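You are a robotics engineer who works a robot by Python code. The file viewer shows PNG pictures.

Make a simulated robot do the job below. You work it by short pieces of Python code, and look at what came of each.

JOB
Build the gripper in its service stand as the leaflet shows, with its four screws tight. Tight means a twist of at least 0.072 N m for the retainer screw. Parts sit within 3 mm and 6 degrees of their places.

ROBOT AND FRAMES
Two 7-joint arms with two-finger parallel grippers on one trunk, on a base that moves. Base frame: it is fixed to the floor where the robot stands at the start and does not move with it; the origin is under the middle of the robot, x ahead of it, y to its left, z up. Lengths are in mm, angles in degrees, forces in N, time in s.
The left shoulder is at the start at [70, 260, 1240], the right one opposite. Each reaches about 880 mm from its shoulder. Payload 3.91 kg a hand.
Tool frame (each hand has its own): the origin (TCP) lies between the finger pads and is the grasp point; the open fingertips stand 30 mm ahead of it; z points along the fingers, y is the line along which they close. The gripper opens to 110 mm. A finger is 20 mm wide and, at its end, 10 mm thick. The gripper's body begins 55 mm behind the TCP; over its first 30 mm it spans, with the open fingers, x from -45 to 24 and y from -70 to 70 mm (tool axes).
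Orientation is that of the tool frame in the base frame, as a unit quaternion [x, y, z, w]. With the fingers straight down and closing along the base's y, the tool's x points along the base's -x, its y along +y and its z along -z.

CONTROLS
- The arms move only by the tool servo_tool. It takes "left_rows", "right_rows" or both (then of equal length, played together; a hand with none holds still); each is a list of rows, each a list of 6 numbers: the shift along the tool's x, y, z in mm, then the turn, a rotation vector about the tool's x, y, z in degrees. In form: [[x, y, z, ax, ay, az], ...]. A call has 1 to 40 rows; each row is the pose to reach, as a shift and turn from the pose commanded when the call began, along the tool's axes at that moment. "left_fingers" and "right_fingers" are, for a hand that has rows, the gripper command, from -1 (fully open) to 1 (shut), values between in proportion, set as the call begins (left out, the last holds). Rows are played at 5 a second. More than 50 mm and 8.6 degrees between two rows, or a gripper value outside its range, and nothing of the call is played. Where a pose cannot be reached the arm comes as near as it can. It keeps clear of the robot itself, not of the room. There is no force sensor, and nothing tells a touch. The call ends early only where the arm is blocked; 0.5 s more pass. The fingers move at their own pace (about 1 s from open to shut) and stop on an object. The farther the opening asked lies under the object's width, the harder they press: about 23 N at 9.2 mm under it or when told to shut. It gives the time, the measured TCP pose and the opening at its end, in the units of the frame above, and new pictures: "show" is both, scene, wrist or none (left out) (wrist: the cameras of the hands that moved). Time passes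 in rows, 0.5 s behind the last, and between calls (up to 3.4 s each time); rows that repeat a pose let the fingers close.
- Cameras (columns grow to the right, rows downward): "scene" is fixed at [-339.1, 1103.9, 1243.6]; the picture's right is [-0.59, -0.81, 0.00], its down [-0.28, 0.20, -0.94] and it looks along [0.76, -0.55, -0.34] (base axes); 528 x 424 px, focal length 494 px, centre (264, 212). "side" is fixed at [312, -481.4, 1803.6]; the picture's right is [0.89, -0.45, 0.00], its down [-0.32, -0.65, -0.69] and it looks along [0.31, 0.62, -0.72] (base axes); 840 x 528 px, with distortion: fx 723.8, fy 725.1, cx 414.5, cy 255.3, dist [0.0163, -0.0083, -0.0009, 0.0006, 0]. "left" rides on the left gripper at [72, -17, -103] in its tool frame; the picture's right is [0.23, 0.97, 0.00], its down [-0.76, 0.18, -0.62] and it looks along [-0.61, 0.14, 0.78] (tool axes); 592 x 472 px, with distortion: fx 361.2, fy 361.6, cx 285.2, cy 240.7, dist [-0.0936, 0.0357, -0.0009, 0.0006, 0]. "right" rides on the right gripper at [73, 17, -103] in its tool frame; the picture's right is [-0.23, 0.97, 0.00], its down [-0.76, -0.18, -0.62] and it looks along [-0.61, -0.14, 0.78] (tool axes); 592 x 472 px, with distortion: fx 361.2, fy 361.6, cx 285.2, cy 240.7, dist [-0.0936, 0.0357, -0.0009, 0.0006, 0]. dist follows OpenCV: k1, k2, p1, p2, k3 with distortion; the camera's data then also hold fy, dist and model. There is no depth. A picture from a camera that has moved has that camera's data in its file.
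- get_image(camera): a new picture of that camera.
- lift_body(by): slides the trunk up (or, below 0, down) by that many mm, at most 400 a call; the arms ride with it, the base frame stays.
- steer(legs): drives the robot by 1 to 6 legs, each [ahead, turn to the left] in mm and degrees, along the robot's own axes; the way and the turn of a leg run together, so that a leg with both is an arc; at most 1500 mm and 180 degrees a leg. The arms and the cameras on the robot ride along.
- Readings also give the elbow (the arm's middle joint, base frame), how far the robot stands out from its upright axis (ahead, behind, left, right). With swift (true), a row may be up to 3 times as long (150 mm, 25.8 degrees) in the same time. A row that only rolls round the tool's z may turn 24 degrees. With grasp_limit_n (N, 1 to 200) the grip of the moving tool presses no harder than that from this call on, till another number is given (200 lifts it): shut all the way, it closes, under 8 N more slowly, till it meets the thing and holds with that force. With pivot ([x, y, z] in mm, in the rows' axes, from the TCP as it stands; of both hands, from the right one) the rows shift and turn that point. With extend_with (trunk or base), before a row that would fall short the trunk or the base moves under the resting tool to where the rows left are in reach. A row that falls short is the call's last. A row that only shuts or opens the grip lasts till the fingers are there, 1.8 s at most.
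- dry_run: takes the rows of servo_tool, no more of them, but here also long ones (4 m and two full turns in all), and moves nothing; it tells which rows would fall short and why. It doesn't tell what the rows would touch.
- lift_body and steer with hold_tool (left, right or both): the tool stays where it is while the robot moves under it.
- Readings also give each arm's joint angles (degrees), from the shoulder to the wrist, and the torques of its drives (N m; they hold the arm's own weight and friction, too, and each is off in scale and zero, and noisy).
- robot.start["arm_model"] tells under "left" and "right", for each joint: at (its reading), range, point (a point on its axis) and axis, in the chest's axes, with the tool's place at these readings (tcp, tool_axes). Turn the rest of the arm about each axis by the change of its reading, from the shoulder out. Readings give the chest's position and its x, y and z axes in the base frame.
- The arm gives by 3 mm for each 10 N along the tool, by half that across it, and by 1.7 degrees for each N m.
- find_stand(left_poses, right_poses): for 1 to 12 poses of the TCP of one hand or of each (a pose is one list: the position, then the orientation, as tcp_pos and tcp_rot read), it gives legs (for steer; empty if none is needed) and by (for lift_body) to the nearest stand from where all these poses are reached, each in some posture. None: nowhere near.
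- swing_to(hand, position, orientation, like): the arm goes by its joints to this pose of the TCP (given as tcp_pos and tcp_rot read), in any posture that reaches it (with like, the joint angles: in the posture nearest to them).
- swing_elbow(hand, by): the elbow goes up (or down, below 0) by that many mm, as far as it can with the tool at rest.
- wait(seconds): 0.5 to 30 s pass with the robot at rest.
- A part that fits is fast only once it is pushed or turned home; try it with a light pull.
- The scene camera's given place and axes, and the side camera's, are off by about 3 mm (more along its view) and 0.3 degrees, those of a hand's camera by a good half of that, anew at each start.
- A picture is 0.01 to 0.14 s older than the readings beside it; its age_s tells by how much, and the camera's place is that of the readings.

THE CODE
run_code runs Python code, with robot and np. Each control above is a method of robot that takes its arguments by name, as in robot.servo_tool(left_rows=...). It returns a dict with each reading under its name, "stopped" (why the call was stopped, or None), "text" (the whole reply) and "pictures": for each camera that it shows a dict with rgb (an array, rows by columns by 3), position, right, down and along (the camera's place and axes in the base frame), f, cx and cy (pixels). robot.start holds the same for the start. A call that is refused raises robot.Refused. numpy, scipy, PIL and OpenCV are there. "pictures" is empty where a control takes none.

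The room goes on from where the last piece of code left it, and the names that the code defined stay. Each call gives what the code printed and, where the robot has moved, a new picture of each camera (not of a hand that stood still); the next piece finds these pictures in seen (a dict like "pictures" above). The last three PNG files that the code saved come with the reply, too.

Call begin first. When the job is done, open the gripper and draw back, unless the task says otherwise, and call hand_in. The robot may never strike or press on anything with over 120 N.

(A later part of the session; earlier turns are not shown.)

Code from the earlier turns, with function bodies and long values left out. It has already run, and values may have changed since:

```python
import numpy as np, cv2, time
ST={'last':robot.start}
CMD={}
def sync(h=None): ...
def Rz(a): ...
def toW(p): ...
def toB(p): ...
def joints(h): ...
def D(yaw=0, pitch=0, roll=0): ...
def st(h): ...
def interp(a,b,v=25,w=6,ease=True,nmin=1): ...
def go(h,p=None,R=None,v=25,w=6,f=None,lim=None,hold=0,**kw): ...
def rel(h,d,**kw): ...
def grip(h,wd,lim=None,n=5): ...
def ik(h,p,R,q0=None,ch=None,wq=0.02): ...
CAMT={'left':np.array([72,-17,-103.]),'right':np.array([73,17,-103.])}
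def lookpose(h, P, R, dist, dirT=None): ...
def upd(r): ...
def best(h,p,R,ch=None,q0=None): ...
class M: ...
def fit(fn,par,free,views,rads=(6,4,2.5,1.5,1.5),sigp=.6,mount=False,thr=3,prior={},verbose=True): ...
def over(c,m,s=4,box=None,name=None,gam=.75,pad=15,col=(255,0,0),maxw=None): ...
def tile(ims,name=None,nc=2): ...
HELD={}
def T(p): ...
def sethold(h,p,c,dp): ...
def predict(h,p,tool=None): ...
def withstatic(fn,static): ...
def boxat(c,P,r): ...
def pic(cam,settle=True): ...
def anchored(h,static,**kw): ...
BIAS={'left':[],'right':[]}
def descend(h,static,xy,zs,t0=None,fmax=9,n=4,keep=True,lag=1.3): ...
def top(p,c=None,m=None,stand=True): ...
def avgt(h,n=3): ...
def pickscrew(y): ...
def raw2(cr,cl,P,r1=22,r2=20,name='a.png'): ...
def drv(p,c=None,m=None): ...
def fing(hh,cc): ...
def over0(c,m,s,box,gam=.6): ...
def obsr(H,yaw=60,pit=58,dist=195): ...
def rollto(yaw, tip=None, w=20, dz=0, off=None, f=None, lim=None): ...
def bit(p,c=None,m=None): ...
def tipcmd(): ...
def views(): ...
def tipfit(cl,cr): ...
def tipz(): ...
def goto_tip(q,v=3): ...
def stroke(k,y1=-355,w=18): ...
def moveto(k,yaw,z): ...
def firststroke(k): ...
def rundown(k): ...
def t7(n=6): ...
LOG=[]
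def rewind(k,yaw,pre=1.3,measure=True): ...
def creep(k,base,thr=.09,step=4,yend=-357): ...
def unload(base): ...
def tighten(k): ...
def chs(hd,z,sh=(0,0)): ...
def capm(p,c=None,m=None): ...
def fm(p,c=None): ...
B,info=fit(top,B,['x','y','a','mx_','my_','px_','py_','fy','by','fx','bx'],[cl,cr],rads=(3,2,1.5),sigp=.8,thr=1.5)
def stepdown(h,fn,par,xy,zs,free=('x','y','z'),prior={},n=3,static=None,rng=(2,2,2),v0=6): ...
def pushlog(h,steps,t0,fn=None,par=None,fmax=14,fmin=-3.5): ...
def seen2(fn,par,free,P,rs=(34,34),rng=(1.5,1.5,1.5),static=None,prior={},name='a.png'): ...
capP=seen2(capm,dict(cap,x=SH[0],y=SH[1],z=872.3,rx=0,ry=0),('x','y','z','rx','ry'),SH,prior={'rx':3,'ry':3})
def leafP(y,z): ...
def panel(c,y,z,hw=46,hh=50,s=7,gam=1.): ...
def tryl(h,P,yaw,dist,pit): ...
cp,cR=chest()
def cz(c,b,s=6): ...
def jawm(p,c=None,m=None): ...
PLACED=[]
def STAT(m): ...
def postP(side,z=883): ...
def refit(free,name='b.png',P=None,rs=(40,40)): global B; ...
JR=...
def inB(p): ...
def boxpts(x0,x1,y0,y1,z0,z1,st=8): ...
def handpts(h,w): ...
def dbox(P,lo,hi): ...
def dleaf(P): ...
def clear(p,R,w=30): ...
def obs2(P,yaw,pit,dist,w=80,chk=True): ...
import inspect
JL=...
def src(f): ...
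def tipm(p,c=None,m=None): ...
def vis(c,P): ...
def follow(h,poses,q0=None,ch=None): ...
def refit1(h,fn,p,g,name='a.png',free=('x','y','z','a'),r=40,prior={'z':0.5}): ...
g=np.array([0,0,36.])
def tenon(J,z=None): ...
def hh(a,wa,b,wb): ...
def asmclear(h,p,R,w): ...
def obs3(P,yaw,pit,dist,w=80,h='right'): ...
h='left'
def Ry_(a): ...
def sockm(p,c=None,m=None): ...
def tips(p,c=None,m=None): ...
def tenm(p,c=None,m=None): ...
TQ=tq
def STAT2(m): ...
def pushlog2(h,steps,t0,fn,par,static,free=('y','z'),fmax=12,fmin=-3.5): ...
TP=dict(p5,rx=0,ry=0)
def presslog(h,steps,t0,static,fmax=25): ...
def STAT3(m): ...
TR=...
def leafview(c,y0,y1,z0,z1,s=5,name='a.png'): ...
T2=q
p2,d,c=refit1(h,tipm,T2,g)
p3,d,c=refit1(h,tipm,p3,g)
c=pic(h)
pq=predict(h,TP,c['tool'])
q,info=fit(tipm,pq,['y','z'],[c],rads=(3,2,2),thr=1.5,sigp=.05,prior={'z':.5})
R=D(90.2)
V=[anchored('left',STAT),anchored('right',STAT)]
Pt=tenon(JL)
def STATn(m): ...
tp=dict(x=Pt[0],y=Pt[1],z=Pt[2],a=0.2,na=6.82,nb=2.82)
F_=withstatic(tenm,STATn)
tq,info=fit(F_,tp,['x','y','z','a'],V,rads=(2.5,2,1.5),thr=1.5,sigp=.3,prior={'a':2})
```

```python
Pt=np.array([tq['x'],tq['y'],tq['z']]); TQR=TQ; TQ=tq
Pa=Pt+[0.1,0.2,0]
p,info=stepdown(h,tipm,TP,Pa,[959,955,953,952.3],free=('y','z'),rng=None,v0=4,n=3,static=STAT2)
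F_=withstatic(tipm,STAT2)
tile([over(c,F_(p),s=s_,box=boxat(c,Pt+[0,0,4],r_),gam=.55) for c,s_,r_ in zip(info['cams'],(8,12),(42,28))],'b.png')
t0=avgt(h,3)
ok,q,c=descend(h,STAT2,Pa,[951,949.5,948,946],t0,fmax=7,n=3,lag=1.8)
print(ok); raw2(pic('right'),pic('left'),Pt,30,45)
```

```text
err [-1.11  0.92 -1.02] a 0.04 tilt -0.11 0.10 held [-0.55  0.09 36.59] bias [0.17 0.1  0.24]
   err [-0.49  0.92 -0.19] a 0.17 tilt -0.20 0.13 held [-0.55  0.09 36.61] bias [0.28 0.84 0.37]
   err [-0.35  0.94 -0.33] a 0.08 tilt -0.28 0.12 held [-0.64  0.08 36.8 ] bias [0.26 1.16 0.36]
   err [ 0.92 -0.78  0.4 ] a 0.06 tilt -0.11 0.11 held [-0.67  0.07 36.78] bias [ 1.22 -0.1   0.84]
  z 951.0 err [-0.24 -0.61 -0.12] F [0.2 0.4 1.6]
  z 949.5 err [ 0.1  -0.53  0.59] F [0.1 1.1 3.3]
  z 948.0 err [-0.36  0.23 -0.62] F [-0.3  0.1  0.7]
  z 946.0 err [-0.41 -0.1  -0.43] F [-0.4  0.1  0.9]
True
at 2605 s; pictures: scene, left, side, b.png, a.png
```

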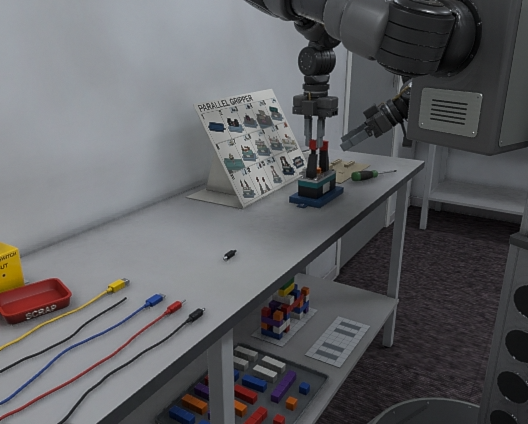

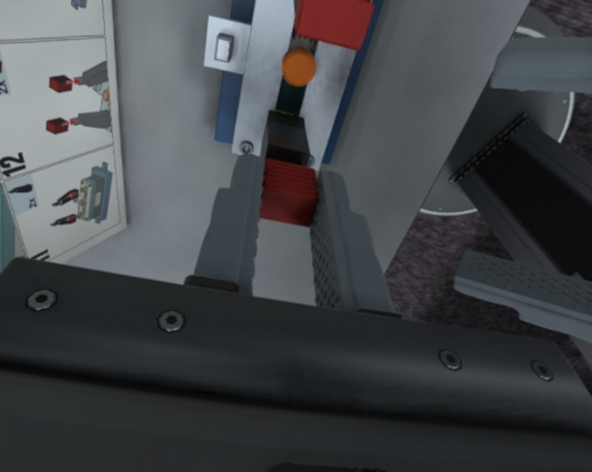

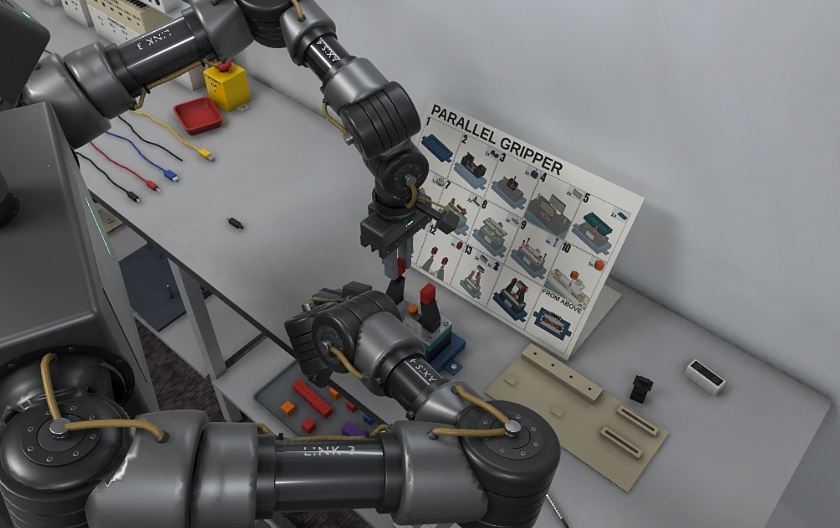

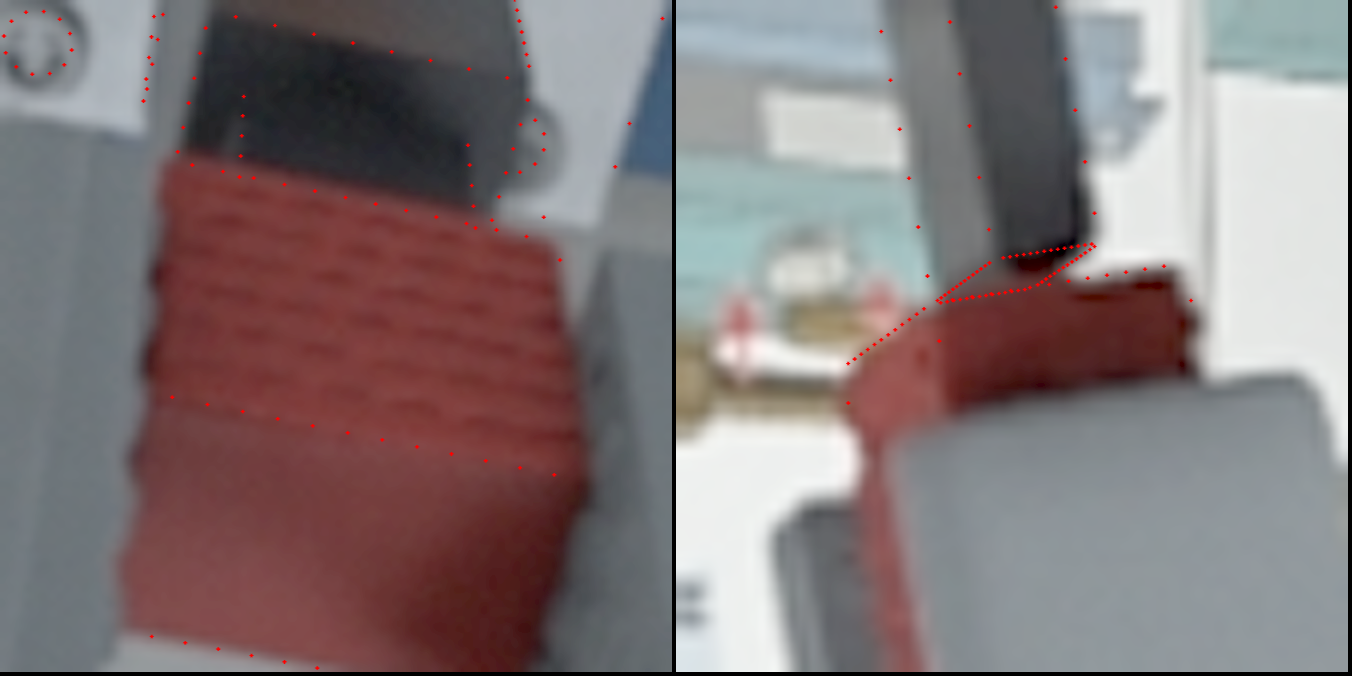

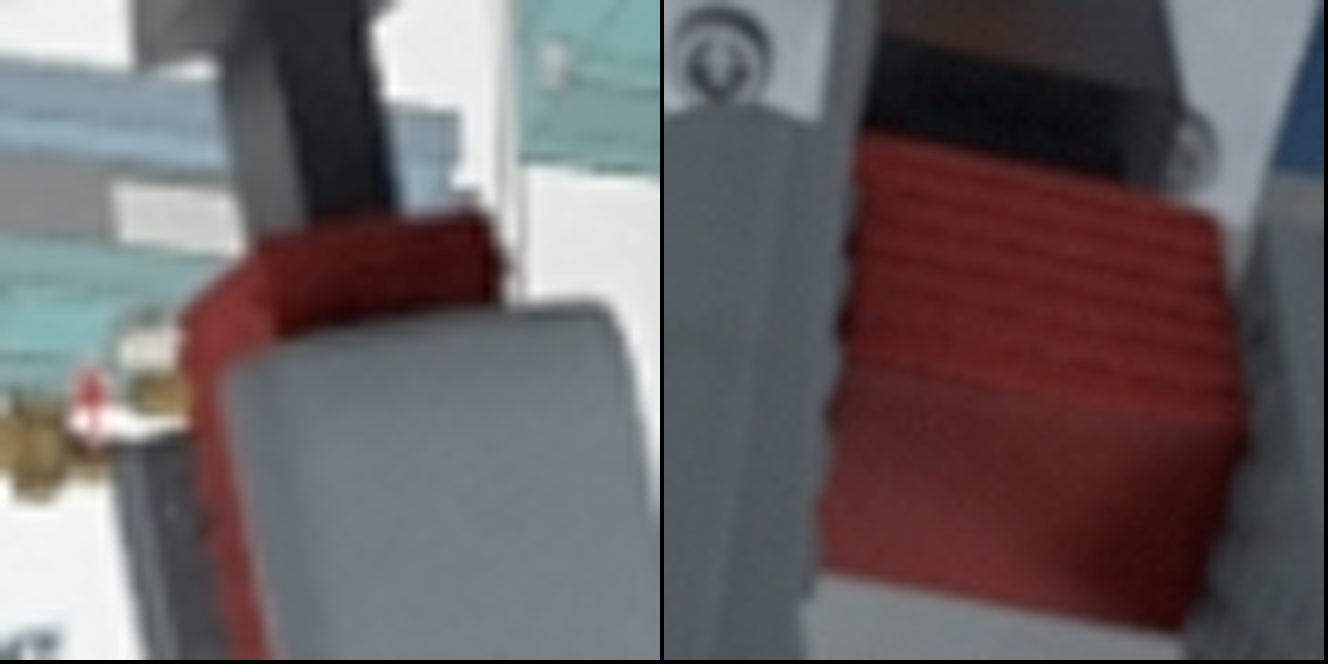

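```python
ok,q,c=descend(h,STAT2,Pt,[942,938,935,933],t0,fmax=8,n=3,lag=2)
pushlog2(h,[-1,-1,-1.5,-2,-2,-1.5,-1],t0,tipm,TP,STAT2,fmax=11.5)
print('pull')
pushlog2(h,[3,2,1.5,1,0.7,0.7,0.7],t0,tipm,TP,STAT2,fmax=20,fmin=-2.8)
raw2(pic('right'),pic('left'),Pt-[0,0,12],30,45)
```

```text
z 942.0 err [-0.53  0.75 -0.4 ] F [ 0.2 -0.3 -0.1]
  z 938.0 err [-0.41  0.93  1.37] F [0.5 0.7 0.6]
  z 935.0 err [ 0.18 -0.02 -0.16] F [ 0.9  0.2 -0.6]
  z 933.0 err [ 0.47 -0.15 -0.82] F [0.2 0.8 0.7]
   cmd 931.3 hand [675.91 -32.55 932.47] F [0.4 0.8 2.1] seen [675.91 -32.5  931.42]
   cmd 930.3 hand [675.79 -32.56 932.48] F [0.4 1.  4.9] seen [675.79 -32.53 931.47]
   cmd 928.8 hand [675.73 -32.58 932.43] F [0.7 1.2 6.6] seen [675.73 -32.57 931.42]
   cmd 926.8 hand [675.87 -32.58 932.36] F [-0.1  0.1  9. ] seen [675.87 -32.64 931.44]
   cmd 924.8 hand [675.76 -32.63 932.37] F [ 1.7  1.9 13.4] seen [675.76 -32.67 931.45]
pull
   cmd 927.8 hand [675.68 -32.74 932.67] F [1.1 0.3 4.7] seen [675.68 -32.71 931.55]
   cmd 929.8 hand [675.68 -32.76 932.67] F [1.1 0.1 3.3] seen [675.68 -32.75 931.63]
   cmd 931.3 hand [676.39 -33.22 931.75] F [ 0.4  0.1 -0.2] seen [676.39 -33.19 931.74]
   cmd 932.3 hand [675.96 -32.35 932.62] F [ 0.4 -0.2 -0.7] seen [675.96 -32.67 933.16]
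   cmd 933.0 hand [676.14 -32.38 933.06] F [ 0.2 -0.1 -0.6] seen [676.14 -33.09 934.12]
   cmd 933.7 hand [676.13 -32.47 933.53] F [ 0.1 -0.1 -0.4] seen [676.13 -32.68 933.92]
   cmd 934.4 hand [676.21 -32.64 934.85] F [ 0.2 -0.3 -1.1] seen [676.21 -32.77 935.22]
at 2630 s; pictures: scene, left, side, a.png
```

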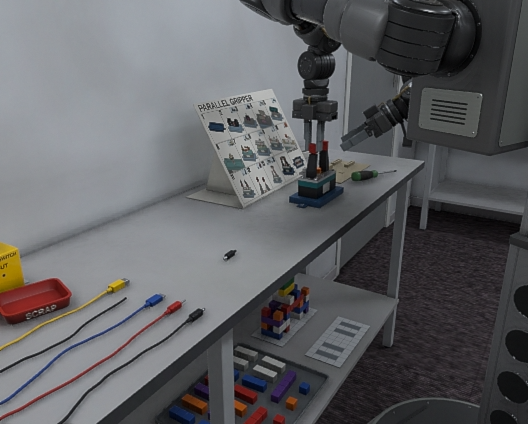

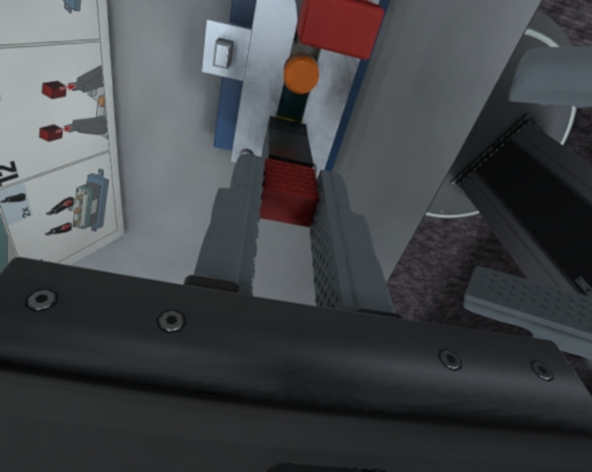

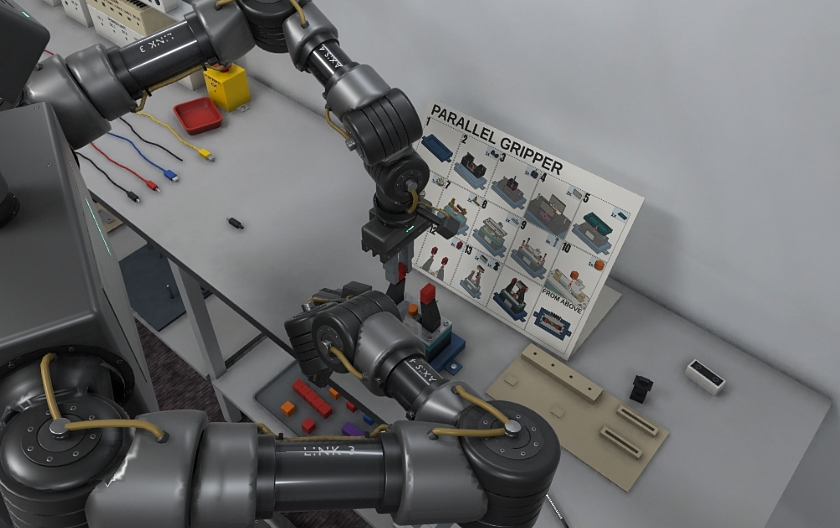

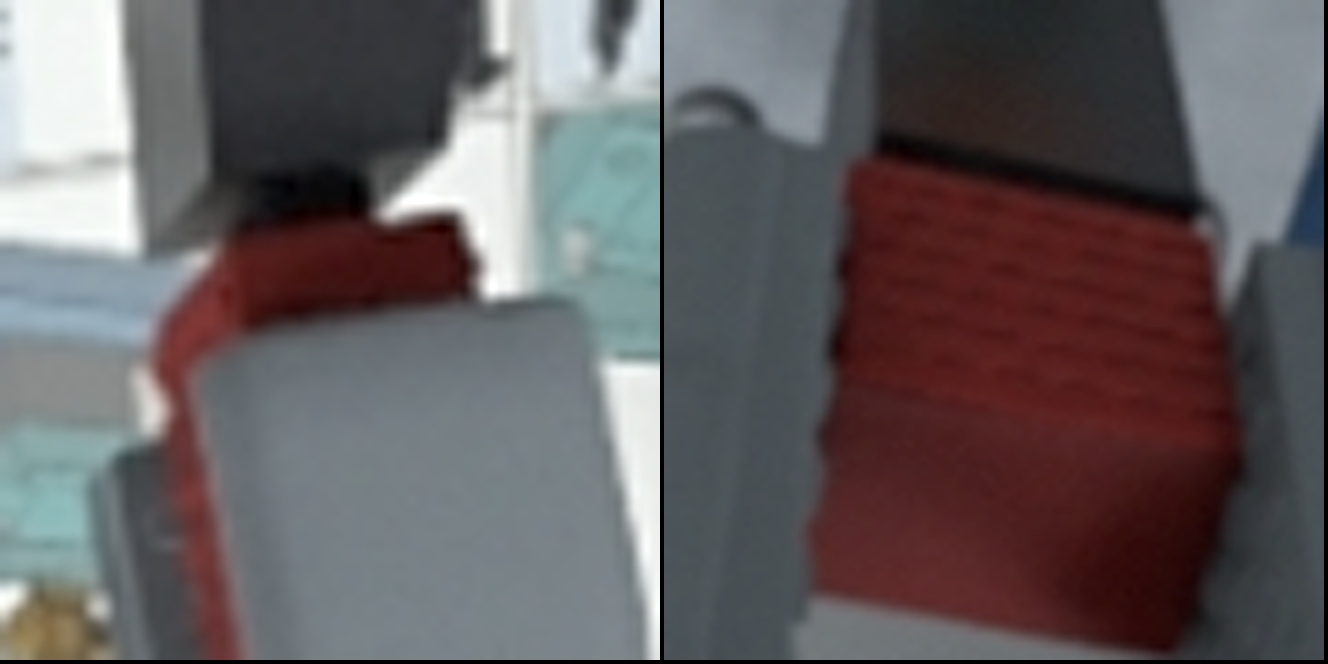

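```python
pushlog2(h,[np.array([-0.3,0.2,-1.5]),-1.5,-1.5,-2,-2],t0,tipm,TP,STAT2,fmax=8)
pushlog2(h,[3],t0,tipm,TP,STAT2,fmax=6)
grip(h,27); grip(h,36)
rel(h,[0,0,30],v=8)
TL=seen2(tipm,dict(TP,x=Pt[0],y=Pt[1],z=931.3,a=0.2),('x','y','z','a','rx','ry'),Pt-[0,0,5],rs=(42,36),static=STAT2,prior={'a':2,'rx':1,'ry':1}); st(h)
print(inB(TL),inB(TR))
rel(h,[0,0,30],v=15)
```

```text
cmd 932.9 hand [676.25 -32.7  933.53] F [ 0.4  0.3 -0.1] seen [676.25 -32.97 934.  ]
   cmd 931.4 hand [676.13 -32.63 932.42] F [ 0.4 -0.1 -0.9] seen [676.13 -32.75 931.99]
   cmd 929.9 hand [676.01 -32.82 932.74] F [0.7 0.9 4.4] seen [676.01 -32.28 931.73]
   cmd 927.9 hand [675.96 -32.9  932.76] F [1.1 1.5 8.1] seen [675.96 -32.78 931.73]
   cmd 930.9 hand [675.99 -32.99 932.69] F [ 0.8 -0.   1.2] seen [675.99 -32.99 931.84]
  coarse [ 1.  -1.   1.5]
x=676.15(0.16) y=-33.62(0.19) z=932.78(0.15) a=0.46(0.68) rx=-0.88(0.53) ry=0.62(0.44) | n 1012 med 0.40
left p [674.4 -34.2 996.9] ypr [90.  -0.3  0.1] w 36.6 | err [-0.8 -0.3 -0.7] [-0.3  0.1 -0.2] q [ 108.    6. -113.   94.  -67.   16.  -70.] stop None
[  1.19  29.46 932.78] [ -0.06 -32.63 931.91]
at 2644 s; pictures: scene, left, side, a.png
```

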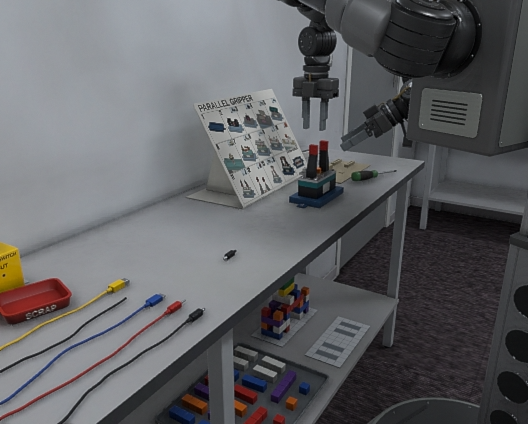

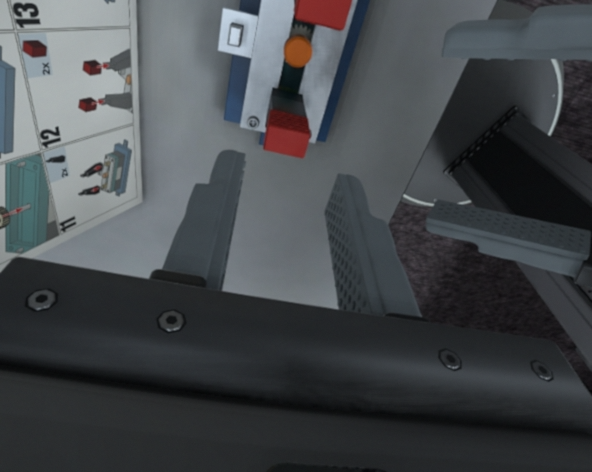

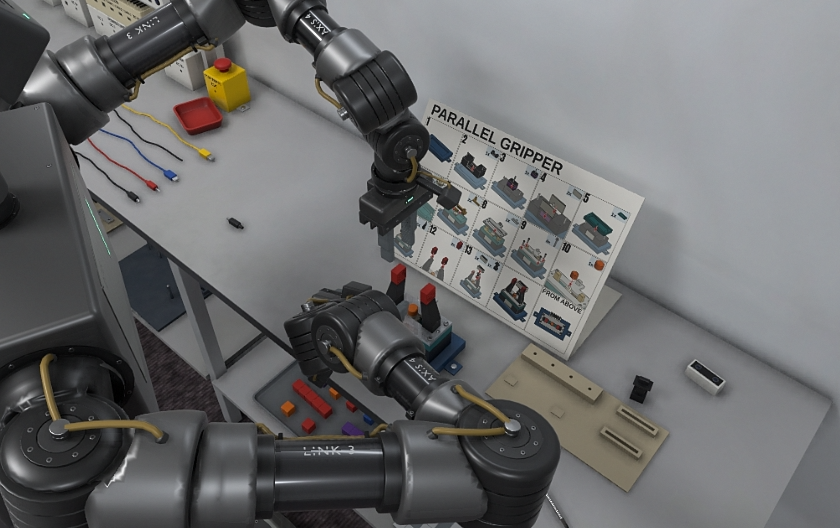

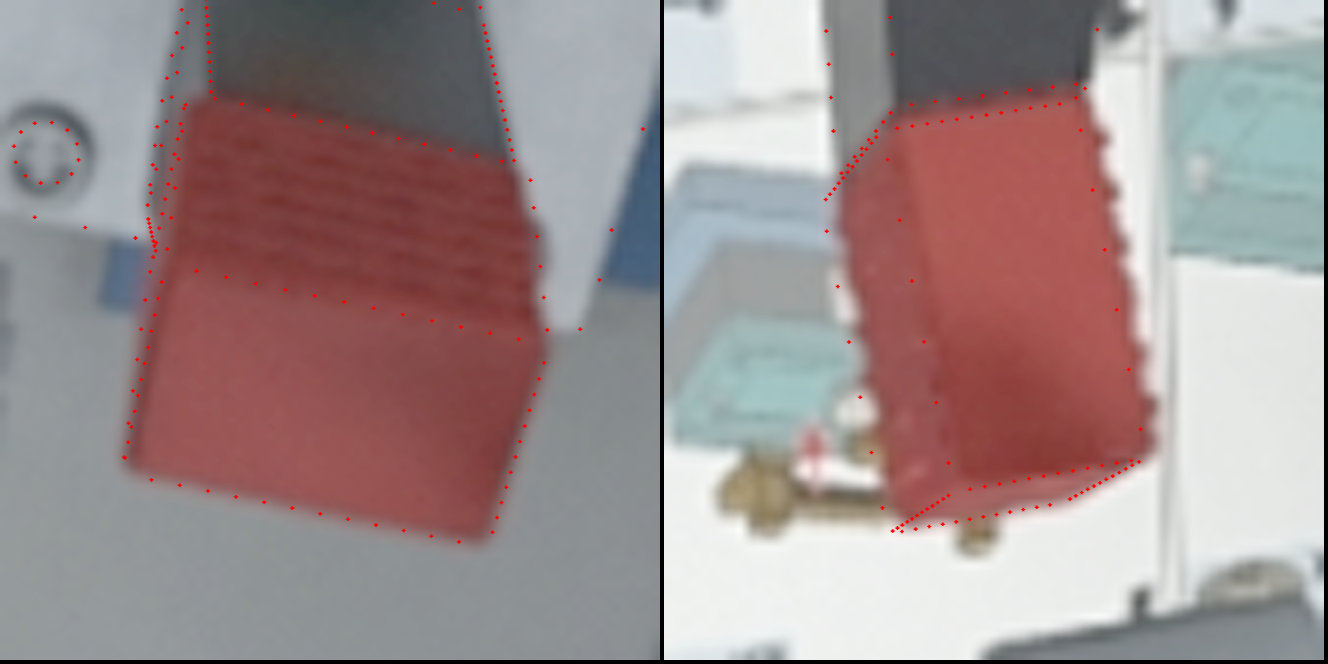

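```python
TL.update(x=675.9,y=-32.7,z=931.7,a=0.2,rx=0,ry=0); TR.update(x=675.1,y=-95.2,z=931.5,a=0.6,rx=0,ry=0)
JL['notenon']=1; JR['notenon']=1
PLACED.append((tipm,TL))
r=robot.wait(seconds=0.5); upd(r); print(r['text'][:1800])
print(cp); 
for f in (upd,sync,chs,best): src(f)
```

```text
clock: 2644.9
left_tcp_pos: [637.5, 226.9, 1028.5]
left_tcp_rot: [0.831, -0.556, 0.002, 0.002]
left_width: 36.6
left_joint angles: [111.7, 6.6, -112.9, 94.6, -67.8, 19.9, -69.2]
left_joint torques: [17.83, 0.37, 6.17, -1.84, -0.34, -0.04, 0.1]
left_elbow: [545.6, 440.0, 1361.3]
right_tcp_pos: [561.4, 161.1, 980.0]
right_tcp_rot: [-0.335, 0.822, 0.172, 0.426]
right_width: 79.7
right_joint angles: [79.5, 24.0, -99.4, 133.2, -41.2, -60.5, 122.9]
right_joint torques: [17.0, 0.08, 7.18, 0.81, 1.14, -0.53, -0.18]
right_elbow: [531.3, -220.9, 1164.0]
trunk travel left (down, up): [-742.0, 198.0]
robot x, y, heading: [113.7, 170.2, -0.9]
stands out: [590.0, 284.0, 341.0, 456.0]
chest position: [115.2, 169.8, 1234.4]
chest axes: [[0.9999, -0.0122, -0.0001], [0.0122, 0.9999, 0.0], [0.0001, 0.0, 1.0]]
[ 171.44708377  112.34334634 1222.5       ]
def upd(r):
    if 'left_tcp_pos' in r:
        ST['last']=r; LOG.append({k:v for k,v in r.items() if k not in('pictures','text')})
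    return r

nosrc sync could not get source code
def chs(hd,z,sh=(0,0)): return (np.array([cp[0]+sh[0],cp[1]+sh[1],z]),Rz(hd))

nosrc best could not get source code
at 2645 s; pictures: scene, side
```

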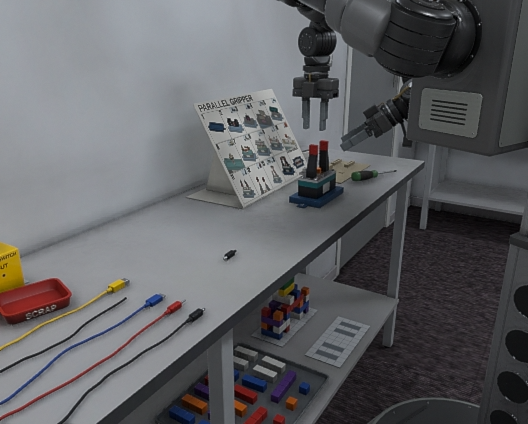

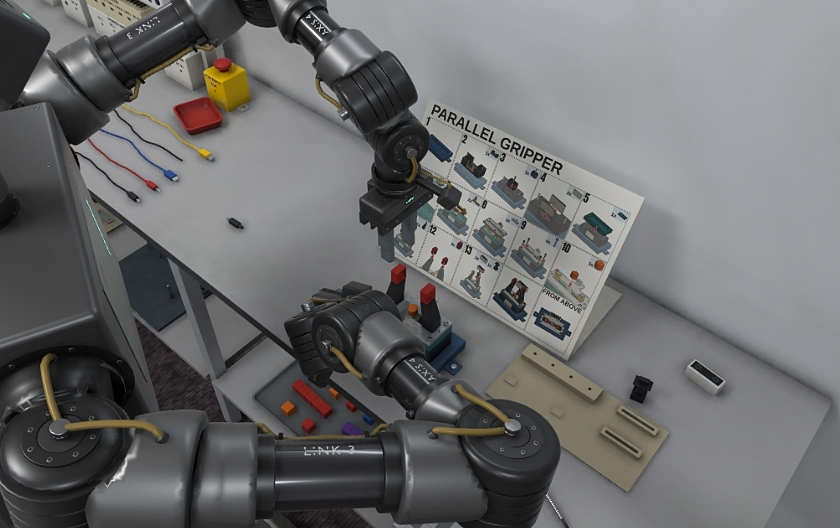

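```python
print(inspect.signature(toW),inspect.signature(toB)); print([k for k in LOG[-1].keys()])
last=None
for r in LOG:
    k=[x for x in r if x.startswith('robot x')][0] if any(x.startswith('robot x') for x in r) else None
    if k is None: continue
    v=np.array(r[k],float)
    if last is None or np.abs(v-last).max()>6:
        w=toW(np.array([v[0],v[1],0.])); w=w[0] if isinstance(w,tuple) else w
        print(round(r['clock']),np.round(w[:2]),'hd %.1f'%(v[2]-22.2),'chest z',round(r['chest position'][2]),'qR',np.round(r['right_joint angles']),'qL',np.round(r['left_joint angles'])); last=v
```

```text
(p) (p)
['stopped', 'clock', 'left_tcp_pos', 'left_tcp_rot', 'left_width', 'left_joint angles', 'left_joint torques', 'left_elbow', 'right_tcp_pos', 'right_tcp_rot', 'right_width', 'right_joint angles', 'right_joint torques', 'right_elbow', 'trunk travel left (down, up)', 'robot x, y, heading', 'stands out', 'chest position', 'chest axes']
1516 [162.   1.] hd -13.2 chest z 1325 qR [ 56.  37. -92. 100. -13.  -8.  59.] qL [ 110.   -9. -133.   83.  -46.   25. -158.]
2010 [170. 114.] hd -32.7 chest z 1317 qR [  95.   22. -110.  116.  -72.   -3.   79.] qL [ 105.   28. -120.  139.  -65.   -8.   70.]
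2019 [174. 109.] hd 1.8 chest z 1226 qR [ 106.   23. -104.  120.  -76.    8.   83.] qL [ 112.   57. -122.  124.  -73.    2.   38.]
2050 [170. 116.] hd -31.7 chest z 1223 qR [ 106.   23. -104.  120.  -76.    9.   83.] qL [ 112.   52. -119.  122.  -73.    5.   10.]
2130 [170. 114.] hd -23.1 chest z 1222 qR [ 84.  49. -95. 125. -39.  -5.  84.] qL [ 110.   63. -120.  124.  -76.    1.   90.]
at 2645 s; pictures: none, as the robot has not moved
```

```python
def chnow():
    r=ST['last']; p=toW(np.array(r['chest position'],float)); x=toW(np.array(r['chest position'],float)+100*np.array(r['chest axes'][0]))-p
    return p,np.degrees(np.arctan2(x[1],x[0]))
cpos,chd=chnow(); print(cpos,chd)
def plan(h,ch,poses,verbose=True):
    R0=Rz(chd); p_,R_=CMD[h]; a=(ch[0]+ch[1]@R0.T@(p_-cpos),ch[1]@R0.T@R_); q=joints(h); out=[]
    for b in poses:
        em=0
        for p_,R_ in interp(a,b,30,8,False):
            q,e=ik(h,p_,R_,q0=q,ch=ch); em=max(em,e)
        out.append((q.copy(),e,em)); a=b
        if verbose: print('  ',h,np.round(b[0]),q.round(0),'err %.1f max %.1f'%(e,em))
    return out
PR=[(np.array([700,-330,1000.]),D(0)),(np.array([821,-419,920.]),D(15)),(np.array([821,-419,860.]),D(15)),(np.array([914,-480,900.]),D(0)),(np.array([914,-480,835.]),D(0)),(np.array([740,-250,1020.]),D(0)),(np.array([716,-63,1020.]),D(0)),(np.array([716,-63,930.]),D(0))]
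Ro_=D(-80,50); PLo=[(np.array([640,150,1020.]),D(0,20)),(lookpose('left',np.array([716,-63,890.]),Ro_,245),Ro_)]
for x,y,hd,z in ((175,-100,5,1220),(175,-100,15,1220),(175,-170,5,1220),(175,-100,-8,1220)):
    ch=(np.array([x,y,z],float),Rz(hd)); print(x,y,hd,z); plan('right',ch,PR); plan('left',ch,PLo)
```

```text
[ 171.21345298  113.08860915 1234.4       ] -23.09904373045135
175 -100 5 1220
   right [ 700. -330. 1000.] [ 110.   37. -113.  109.  -75.   12.  165.] err 0.0 max 0.0
   right [ 821. -419.  920.] [ 101.   32. -126.   71.  -65.   18.  120.] err 0.0 max 0.0
   right [ 821. -419.  860.] [  95.   31. -126.   67.  -60.   16.  119.] err 0.0 max 0.0
   right [ 914. -480.  900.] [  89.   17. -146.   21.  -56.   49.  117.] err 10.4 max 10.4
   right [ 914. -480.  835.] [  82.   16. -146.   18.  -48.   48.  122.] err 14.8 max 14.8
   right [ 740. -250. 1020.] [ 111.   24. -113.   96.  -73.   18.  166.] err 0.0 max 3.7
   right [ 716.  -63. 1020.] [ 104.   -1. -101.   76.  -83.   17.  171.] err 4.5 max 4.5
   right [716. -63. 930.] [  92.   -1. -100.   75.  -81.    5.  171.] err 0.0 max 3.6
   left [ 640.  150. 1020.] [ 134.   14. -146.  131.  -38.  -11. -171.] err 14.7 max 14.7
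   left [690.  38. 963.] [ 103.   -7. -146.  139.  -83.  -93. -162.] err 143.7 max 143.7
175 -100 15 1220
   right [ 700. -330. 1000.] [ 108.   54. -107.  120.  -83.    8.  170.] err 0.0 max 7.5
   right [ 821. -419.  920.] [ 100.   52. -116.   82.  -73.    9.  120.] err 0.0 max 0.0
   right [ 821. -419.  860.] [  93.   50. -117.   79.  -66.    6.  119.] err 0.0 max 0.0
   right [ 914. -480.  900.] [  93.   35. -131.   35.  -67.   33.  110.] err 0.0 max 0.0
   right [ 914. -480.  835.] [  84.   32. -134.   26.  -59.   38.  113.] err 0.0 max 0.0
   right [ 740. -250. 1020.] [ 108.   40. -105.  107.  -83.   12.  171.] err 0.5 max 0.5
   right [ 716.  -63. 1020.] [ 104.   12. -102.   85.  -83.   20.  171.] err 26.6 max 26.6
   right [716. -63. 930.] [ 91.  14. -97.  84. -83.   5. 171.] err 20.6 max 25.8
   left [ 640.  150. 1020.] [ 134.   -1. -146.  122.  -30.   -6. -171.] err 22.8 max 22.8
   left [690.  38. 963.] [ 104.  -19. -146.  132.  -83.  -93. -158.] err 163.0 max 163.0
175 -170 5 1220
   right [ 700. -330. 1000.] [ 102.   29. -100.  106.  -83.    9.  171.] err 0.7 max 4.5
   right [ 821. -419.  920.] [  96.   28. -113.   70.  -73.   12.  123.] err 0.0 max 0.0
   right [ 821. -419.  860.] [  90.   26. -115.   66.  -67.   10.  122.] err 0.0 max 0.0
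   right [ 914. -480.  900.] [  90.   11. -146.   22.  -58.   49.  123.] err 5.1 max 5.1
   right [ 914. -480.  835.] [  83.   10. -146.   19.  -50.   47.  127.] err 9.8 max 9.8
   right [ 740. -250. 1020.] [ 110.   14. -112.   90.  -73.   19.  171.] err 0.0 max 0.0
   right [ 716.  -63. 1020.] [ 104.  -13. -103.   61.  -82.   20.  169.] err 0.0 max 0.0
   right [716. -63. 930.] [  95.  -14. -107.   60.  -76.   13.  170.] err 0.0 max 0.0
   left [ 640.  150. 1020.] [ 110.   38. -108.  135.  -83.  -17. -171.] err 35.9 max 35.9
   left [690.  38. 963.] [ 103.    3. -146.  143.  -83.  -93. -170.] err 155.9 max 155.9
175 -100 -8 1220
   right [ 700. -330. 1000.] [ 105.   19. -107.   92.  -78.   14.  155.] err 0.0 max 0.0
   right [ 821. -419.  920.] [  96.    7. -130.   44.  -65.   32.  109.] err 0.0 max 0.0
   right [ 821. -419.  860.] [  90.    4. -132.   38.  -60.   32.  109.] err 0.0 max 0.0
   right [ 914. -480.  900.] [  88.    2. -146.   19.  -47.   46.  125.] err 41.7 max 41.7
   right [ 914. -480.  835.] [  82.    2. -146.   16.  -40.   42.  127.] err 48.2 max 48.2
   right [ 740. -250. 1020.] [ 109.    4. -113.   77.  -73.   23.  155.] err 0.0 max 36.2
   right [ 716.  -63. 1020.] [ 107.  -22. -109.   55.  -77.   27.  160.] err 0.1 max 0.1
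   right [716. -63. 930.] [  92.  -22. -103.   49.  -81.   10.  154.] err 0.6 max 0.6
   left [ 640.  150. 1020.] [ 125.   45. -126.  143.  -69.  -13. -171.] err 0.0 max 0.0
   left [690.  38. 963.] [  99.   11. -146.  143.  -83.  -95. -169.] err 124.5 max 124.5
at 2645 s; pictures: none, as the robot has not moved
```

```python
PR=[(np.array([700,-330,1020.]),D(70)),(np.array([821,-419,920.]),D(105)),(np.array([821,-419,860.]),D(105)),(np.array([914,-480,900.]),D(90)),(np.array([914,-480,835.]),D(90)),(np.array([740,-300,1020.]),D(90)),(np.array([716,-63,1020.]),D(90)),(np.array([716,-63,930.]),D(90))]
Ro_=D(-75,50); PLo=[(np.array([640,150,1030.]),D(180)),(np.array([660,120,1010.]),D(-90,20)),(lookpose('left',np.array([716,-63,890.]),Ro_,245),Ro_)]
for x,y,hd,z in ((185,-100,12,1200),(185,-170,10,1200),(185,-140,15,1180),(185,-100,20,1200)):
    ch=(np.array([x,y,z],float),Rz(hd)); print(x,y,hd,z); plan('right',ch,PR); plan('left',ch,PLo)
```

```text
185 -100 12 1200
   right [ 700. -330. 1020.] [ 117.   48. -111.  119.  -81.   15.  101.] err 0.0 max 0.0
   right [ 821. -419.  920.] [ 106.   47. -124.   84.  -69.   13.   33.] err 0.0 max 0.0
   right [ 821. -419.  860.] [  99.   46. -125.   81.  -63.   10.   33.] err 0.0 max 0.0
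   right [ 914. -480.  900.] [  97.   32. -136.   39.  -64.   36.   25.] err 0.0 max 0.0
   right [ 914. -480.  835.] [  88.   30. -137.   33.  -58.   37.   27.] err 0.0 max 0.0
   right [ 740. -300. 1020.] [ 117.   41. -115.  109.  -77.   17.   77.] err 0.0 max 0.0
   right [ 716.  -63. 1020.] [ 112.    9. -108.   93.  -74.   21.   96.] err 0.0 max 0.0
   right [716. -63. 930.] [ 102.    8. -112.   92.  -69.   12.   96.] err 0.0 max 0.0
   left [ 640.  150. 1030.] [ 114.   21. -107.  107.  -75.   19.  -17.] err 0.0 max 0.0
   left [ 660.  120. 1010.] [100.  29. -94. 103. -71.  18.  66.] err 0.0 max 0.0
   left [682.  35. 963.] [ 78.  34. -85. 106. -43.   5.  73.] err 0.0 max 0.0
185 -170 10 1200
   right [ 700. -330. 1020.] [ 114.   35. -109.  115.  -77.   16.  108.] err 0.0 max 0.0
   right [ 821. -419.  920.] [ 105.   36. -124.   84.  -66.   15.   42.] err 0.0 max 0.0
   right [ 821. -419.  860.] [  98.   35. -125.   81.  -61.   12.   42.] err 0.0 max 0.0
   right [ 914. -480.  900.] [  97.   25. -135.   43.  -63.   34.   34.] err 0.0 max 0.0
   right [ 914. -480.  835.] [  89.   23. -136.   37.  -57.   35.   35.] err 0.0 max 0.0
   right [ 740. -300. 1020.] [ 114.   29. -113.  104.  -75.   18.   83.] err 0.0 max 0.0
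   right [ 716.  -63. 1020.] [ 111.   -5. -109.   76.  -74.   25.   92.] err 0.0 max 0.0
   right [716. -63. 930.] [ 102.   -6. -113.   76.  -69.   17.   93.] err 0.0 max 0.0
   left [ 640.  150. 1030.] [ 116.   32. -112.  109.  -76.   18.  -25.] err 0.0 max 0.0
   left [ 660.  120. 1010.] [103.  39. -99. 103. -70.  21.  58.] err 0.0 max 0.0
   left [682.  35. 963.] [ 81.  45. -89. 107. -40.  12.  69.] err 0.0 max 0.0
185 -140 15 1180
   right [ 700. -330. 1020.] [ 120.   47. -111.  122.  -81.   18.  108.] err 0.0 max 0.0
   right [ 821. -419.  920.] [ 109.   48. -124.   89.  -71.   13.   40.] err 0.0 max 0.0
   right [ 821. -419.  860.] [ 102.   47. -125.   87.  -64.    9.   39.] err 0.0 max 0.0
   right [ 914. -480.  900.] [ 101.   38. -131.   51.  -68.   28.   31.] err 0.0 max 0.0
   right [ 914. -480.  835.] [  93.   37. -131.   47.  -61.   27.   32.] err 0.0 max 0.0
   right [ 740. -300. 1020.] [ 118.   40. -112.  111.  -80.   18.   83.] err 0.0 max 0.0
   right [ 716.  -63. 1020.] [ 113.    7. -107.   89.  -77.   23.   97.] err 0.0 max 0.0
   right [716. -63. 930.] [ 104.    6. -110.   90.  -71.   14.   98.] err 0.0 max 0.0
   left [ 640.  150. 1030.] [ 116.   22. -108.  103.  -77.   22.  -25.] err 0.0 max 0.0
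   left [ 660.  120. 1010.] [102.  28. -94.  98. -74.  22.  59.] err 0.0 max 0.0
   left [682.  35. 963.] [ 80.  34. -83. 103. -47.  11.  70.] err 0.0 max 0.0
185 -100 20 1200
   right [ 700. -330. 1020.] [ 123.   60. -116.  127.  -83.   15.  104.] err 0.0 max 0.0
   right [ 821. -419.  920.] [ 111.   61. -127.   92.  -71.    9.   35.] err 0.0 max 0.0
   right [ 821. -419.  860.] [ 103.   59. -128.   89.  -63.    7.   34.] err 0.0 max 0.0
   right [ 914. -480.  900.] [ 101.   49. -132.   54.  -66.   25.   27.] err 0.0 max 0.0
   right [ 914. -480.  835.] [  92.   48. -131.   50.  -59.   25.   29.] err 0.0 max 0.0
   right [ 740. -300. 1020.] [ 120.   54. -116.  117.  -81.   15.   81.] err 0.0 max 0.0
   right [ 716.  -63. 1020.] [ 112.   20. -108.  103.  -75.   18.  103.] err 0.0 max 0.0
   right [716. -63. 930.] [ 103.   19. -112.  102.  -70.    8.  102.] err 0.0 max 0.0
   left [ 640.  150. 1030.] [ 112.   10. -106.   97.  -75.   20.  -24.] err 0.0 max 0.0
   left [ 660.  120. 1010.] [ 98.  17. -90.  91. -75.  19.  58.] err 0.0 max 0.0
   left [682.  35. 963.] [ 76.  22. -80.  96. -50.   8.  67.] err 0.0 max 0.0
at 2645 s; pictures: none, as the robot has not moved
```

```python
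wr=[(np.array([545,-100,1040.]),D(35,45)),(np.array([545,-190,1075.]),D(50,15))]
wl=[(np.array([650,60,1075.]),D(110)),(np.array([590,150,1080.]),D(160))]
follow('right',wr); follow('left',wl)
for p_,R_ in wl: go('left',p_,R_)
st('left')
for p_,R_ in wr: go('right',p_,R_,v=20)
st('right'); print(ST['last']['stands out'],ST['last']['right_elbow'],ST['last']['left_elbow'])
```

```text
[ 545. -100. 1040.] [ 97.  32. -98. 139. -49. -32. 129.] err 0.00
   [ 545. -190. 1075.] [ 113.   31. -101.  121.  -65.   12.  111.] err 0.00
   [ 650.   60. 1075.] [ 118.   20. -108.  116.  -72.   20.  -43.] err 0.00
   [ 590.  150. 1080.] [ 121.   31. -104.  140.  -71.   19.   21.] err 0.00
left p [ 590.4  149.6 1079.6] ypr [159.8   0.1  -0.2] w 36.6 | err [ 0.4 -0.4 -0.4] [ 0.3  0.  -0.2] q [ 123.   31. -107.  140.  -69.   19.   21.] stop None
right p [ 544.4 -188.4 1075.7] ypr [50.4 15.  -0. ] w 79.7 | err [-0.6  1.6  0.7] [-0.  -0.   0.4] q [ 113.   31. -101.  122.  -66.   12.  111.] stop None
[517.0, 284.0, 500.0, 496.0] [495.6, -263.1, 1359.2] [478.0, 596.2, 1411.8]
at 2653 s; pictures: scene, right, left, side
```

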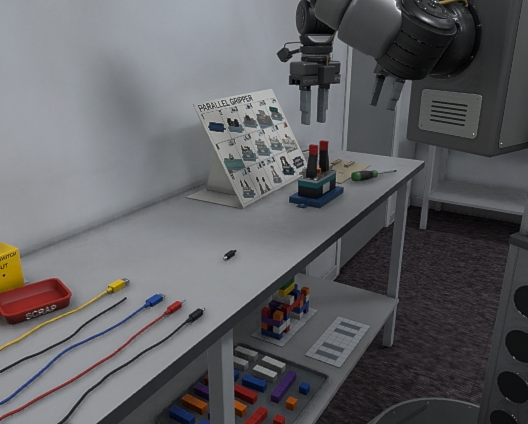

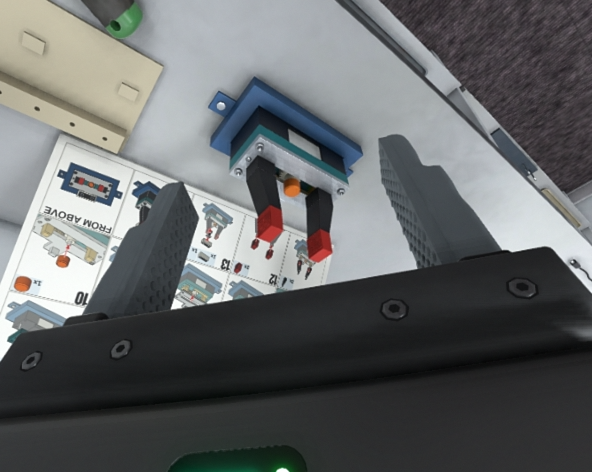

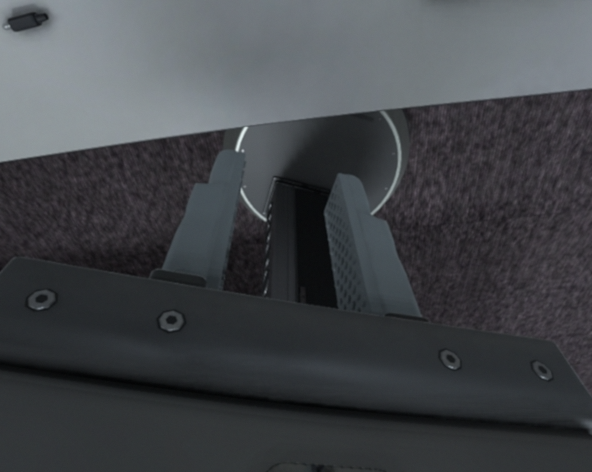

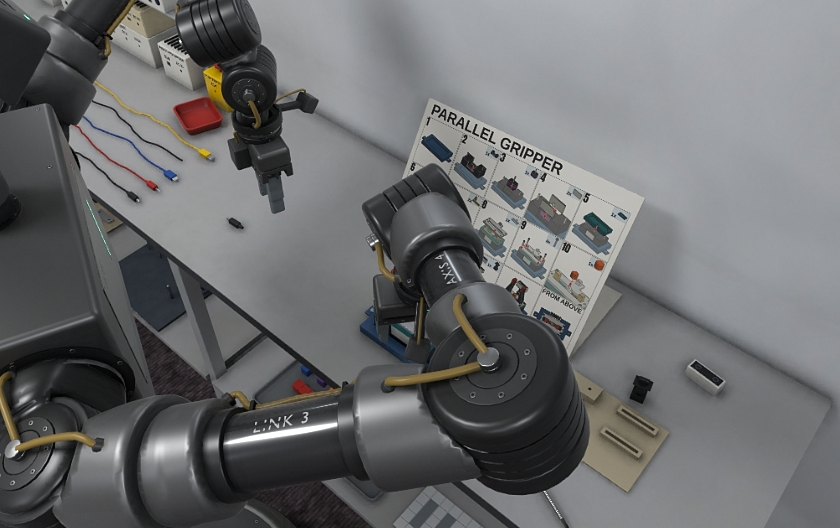

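```python
r=upd(robot.steer(legs=[[0,-65]])); sync(); print(r['stopped'],chnow()); st('left'); st('right')
```

```text
None (array([ 172.60027203,  112.51700359, 1232.        ]), np.float64(-87.18027452242637))
left p [ 387.  -247.1 1078.8] ypr [95.8  0.3 -0.1] w 36.6 | err [0. 0. 0.] [0. 0. 0.] q [ 124.   31. -107.  139.  -69.   19.   21.] stop None
right p [  63.1 -353.9 1074.7] ypr [-13.8  15.   -0.2] w 79.7 | err [0. 0. 0.] [0. 0. 0.] q [ 113.   31. -101.  122.  -66.   12.  111.] stop None
at 2656 s; pictures: scene, right, left, side
```

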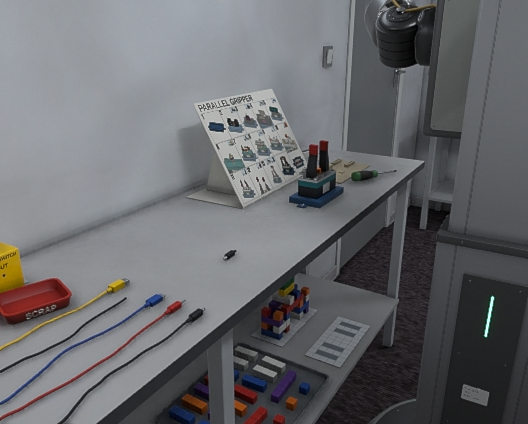

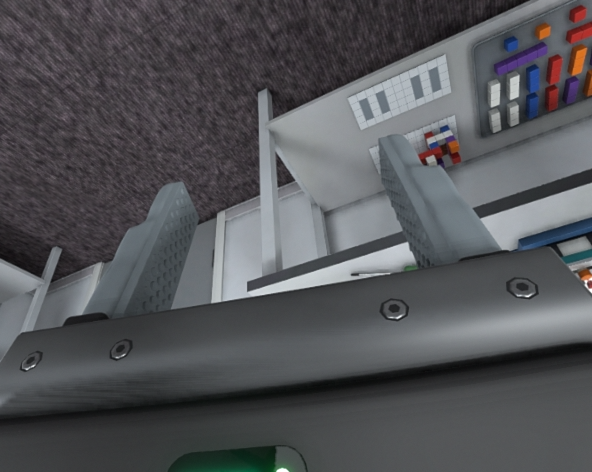

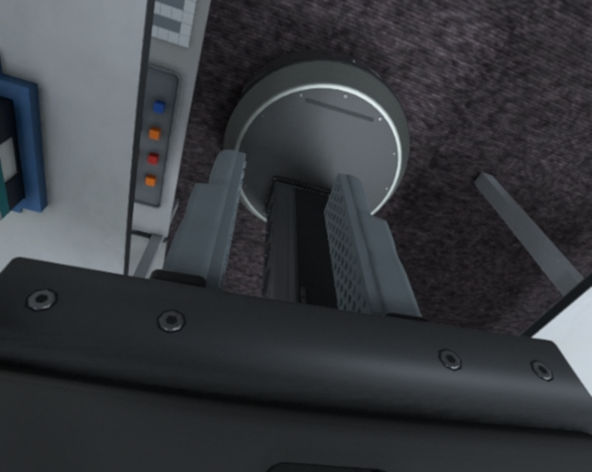

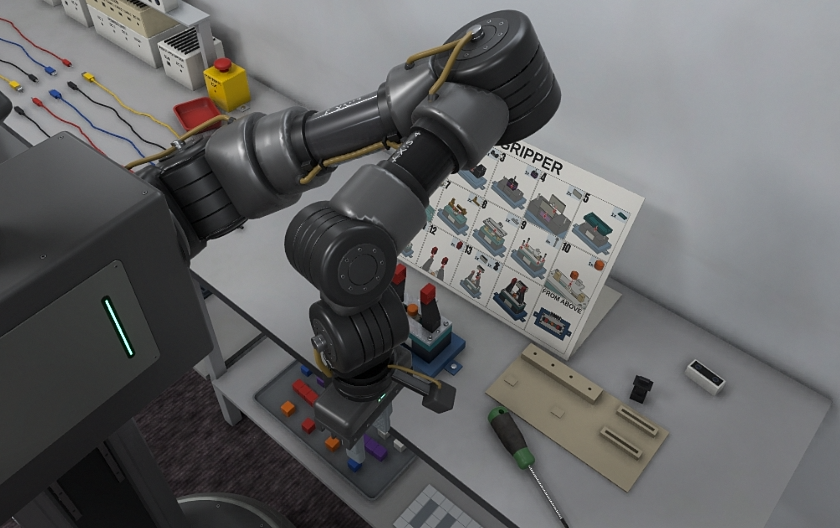

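```python
r=upd(robot.steer(legs=[[240,0]])); sync(); print(r['stopped'],chnow())
if r['stopped'] is None:
    r=upd(robot.steer(legs=[[0,14-chnow()[1]]])); sync(); print(r['stopped'],chnow())
st('left'); st('right')
```

```text
None (array([ 183.61949855, -125.00399895, 1230.7       ]), np.float64(-87.02139336235024))
None (array([ 184.9419929 , -122.84506202, 1231.6       ]), np.float64(13.785763819977042))
left p [ 496.   156.7 1080.6] ypr [-163.2    0.2   -0.2] w 36.6 | err [0. 0. 0.] [0. 0. 0.] q [ 124.   31. -107.  139.  -69.   19.   21.] stop None
right p [ 662.7 -141.1 1074.5] ypr [87.  15.  -0.1] w 79.7 | err [0. 0. 0.] [0. 0. 0.] q [ 113.   31. -101.  122.  -66.   12.  111.] stop None
at 2663 s; pictures: scene, right, left, side
```

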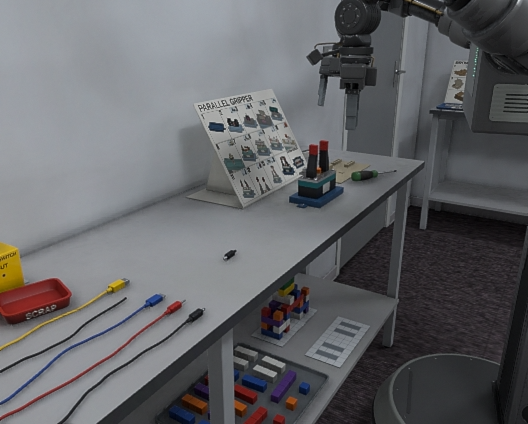

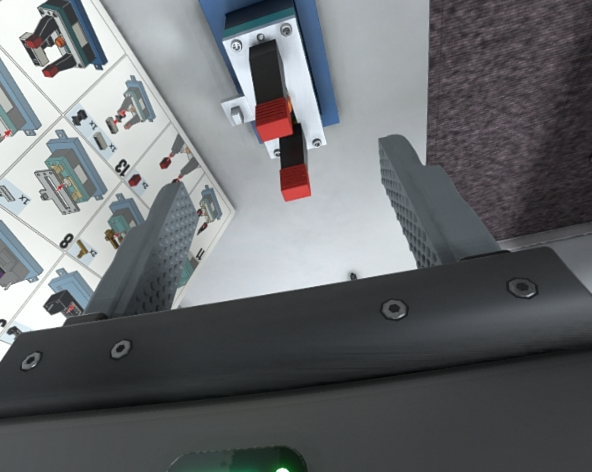

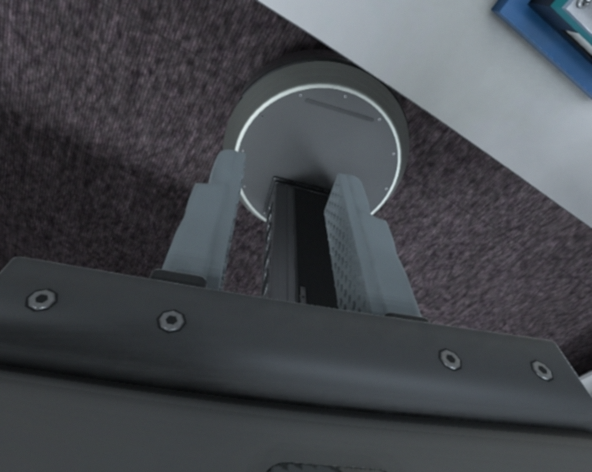

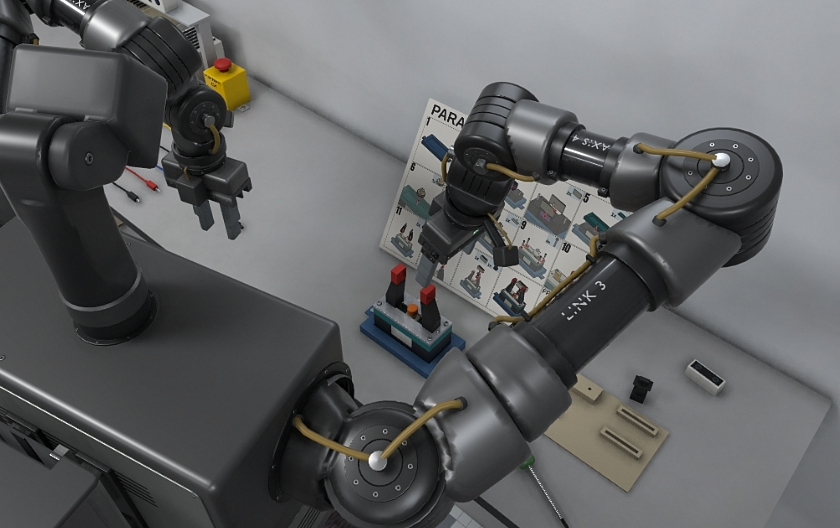

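```python
r=upd(robot.lift_body(by=-30,hold_tool='both')); sync(); cpos,chd=chnow(); print(cpos,chd)
h='right'
c0=pic(h); c=anchored(h,STAT); print('shift',(c['tool'][0]-c0['tool'][0]).round(2))
m=M(); STAT(m); over(c,m,s=3,name='b.png')
p_,R=np.array([752,-215,960.]),D(25,12)
way=[(np.array([720,-190,1030.]),D(50,12)),(p_,R)]
a=CMD[h]
for b in way:
    print('leaf %.0f asm %.0f'%(min(dleaf(p1+handpts(h,90)@R1.T) for p1,R1 in interp(a,b,10,5)),min(asmclear(h,*a_,90) for a_ in interp(a,b,10,5)))); a=b
follow(h,way); print(p_+R@CAMT[h])
```

```text
[ 184.2185966  -122.76322196 1202.9       ] 13.73647838287642
shift [-0.85  0.08 -0.64]
leaf 128 asm 51
leaf 82 asm 38
   [ 720. -190. 1030.] [ 112.   34. -105.  117.  -71.    7.  138.] err 0.00
   [ 752. -215.  960.] [ 105.   34. -109.  112.  -71.   -4.  156.] err 0.00
[ 660.73786852 -238.93210096 1045.93154819]
at 2665 s; pictures: scene, side, b.png
```

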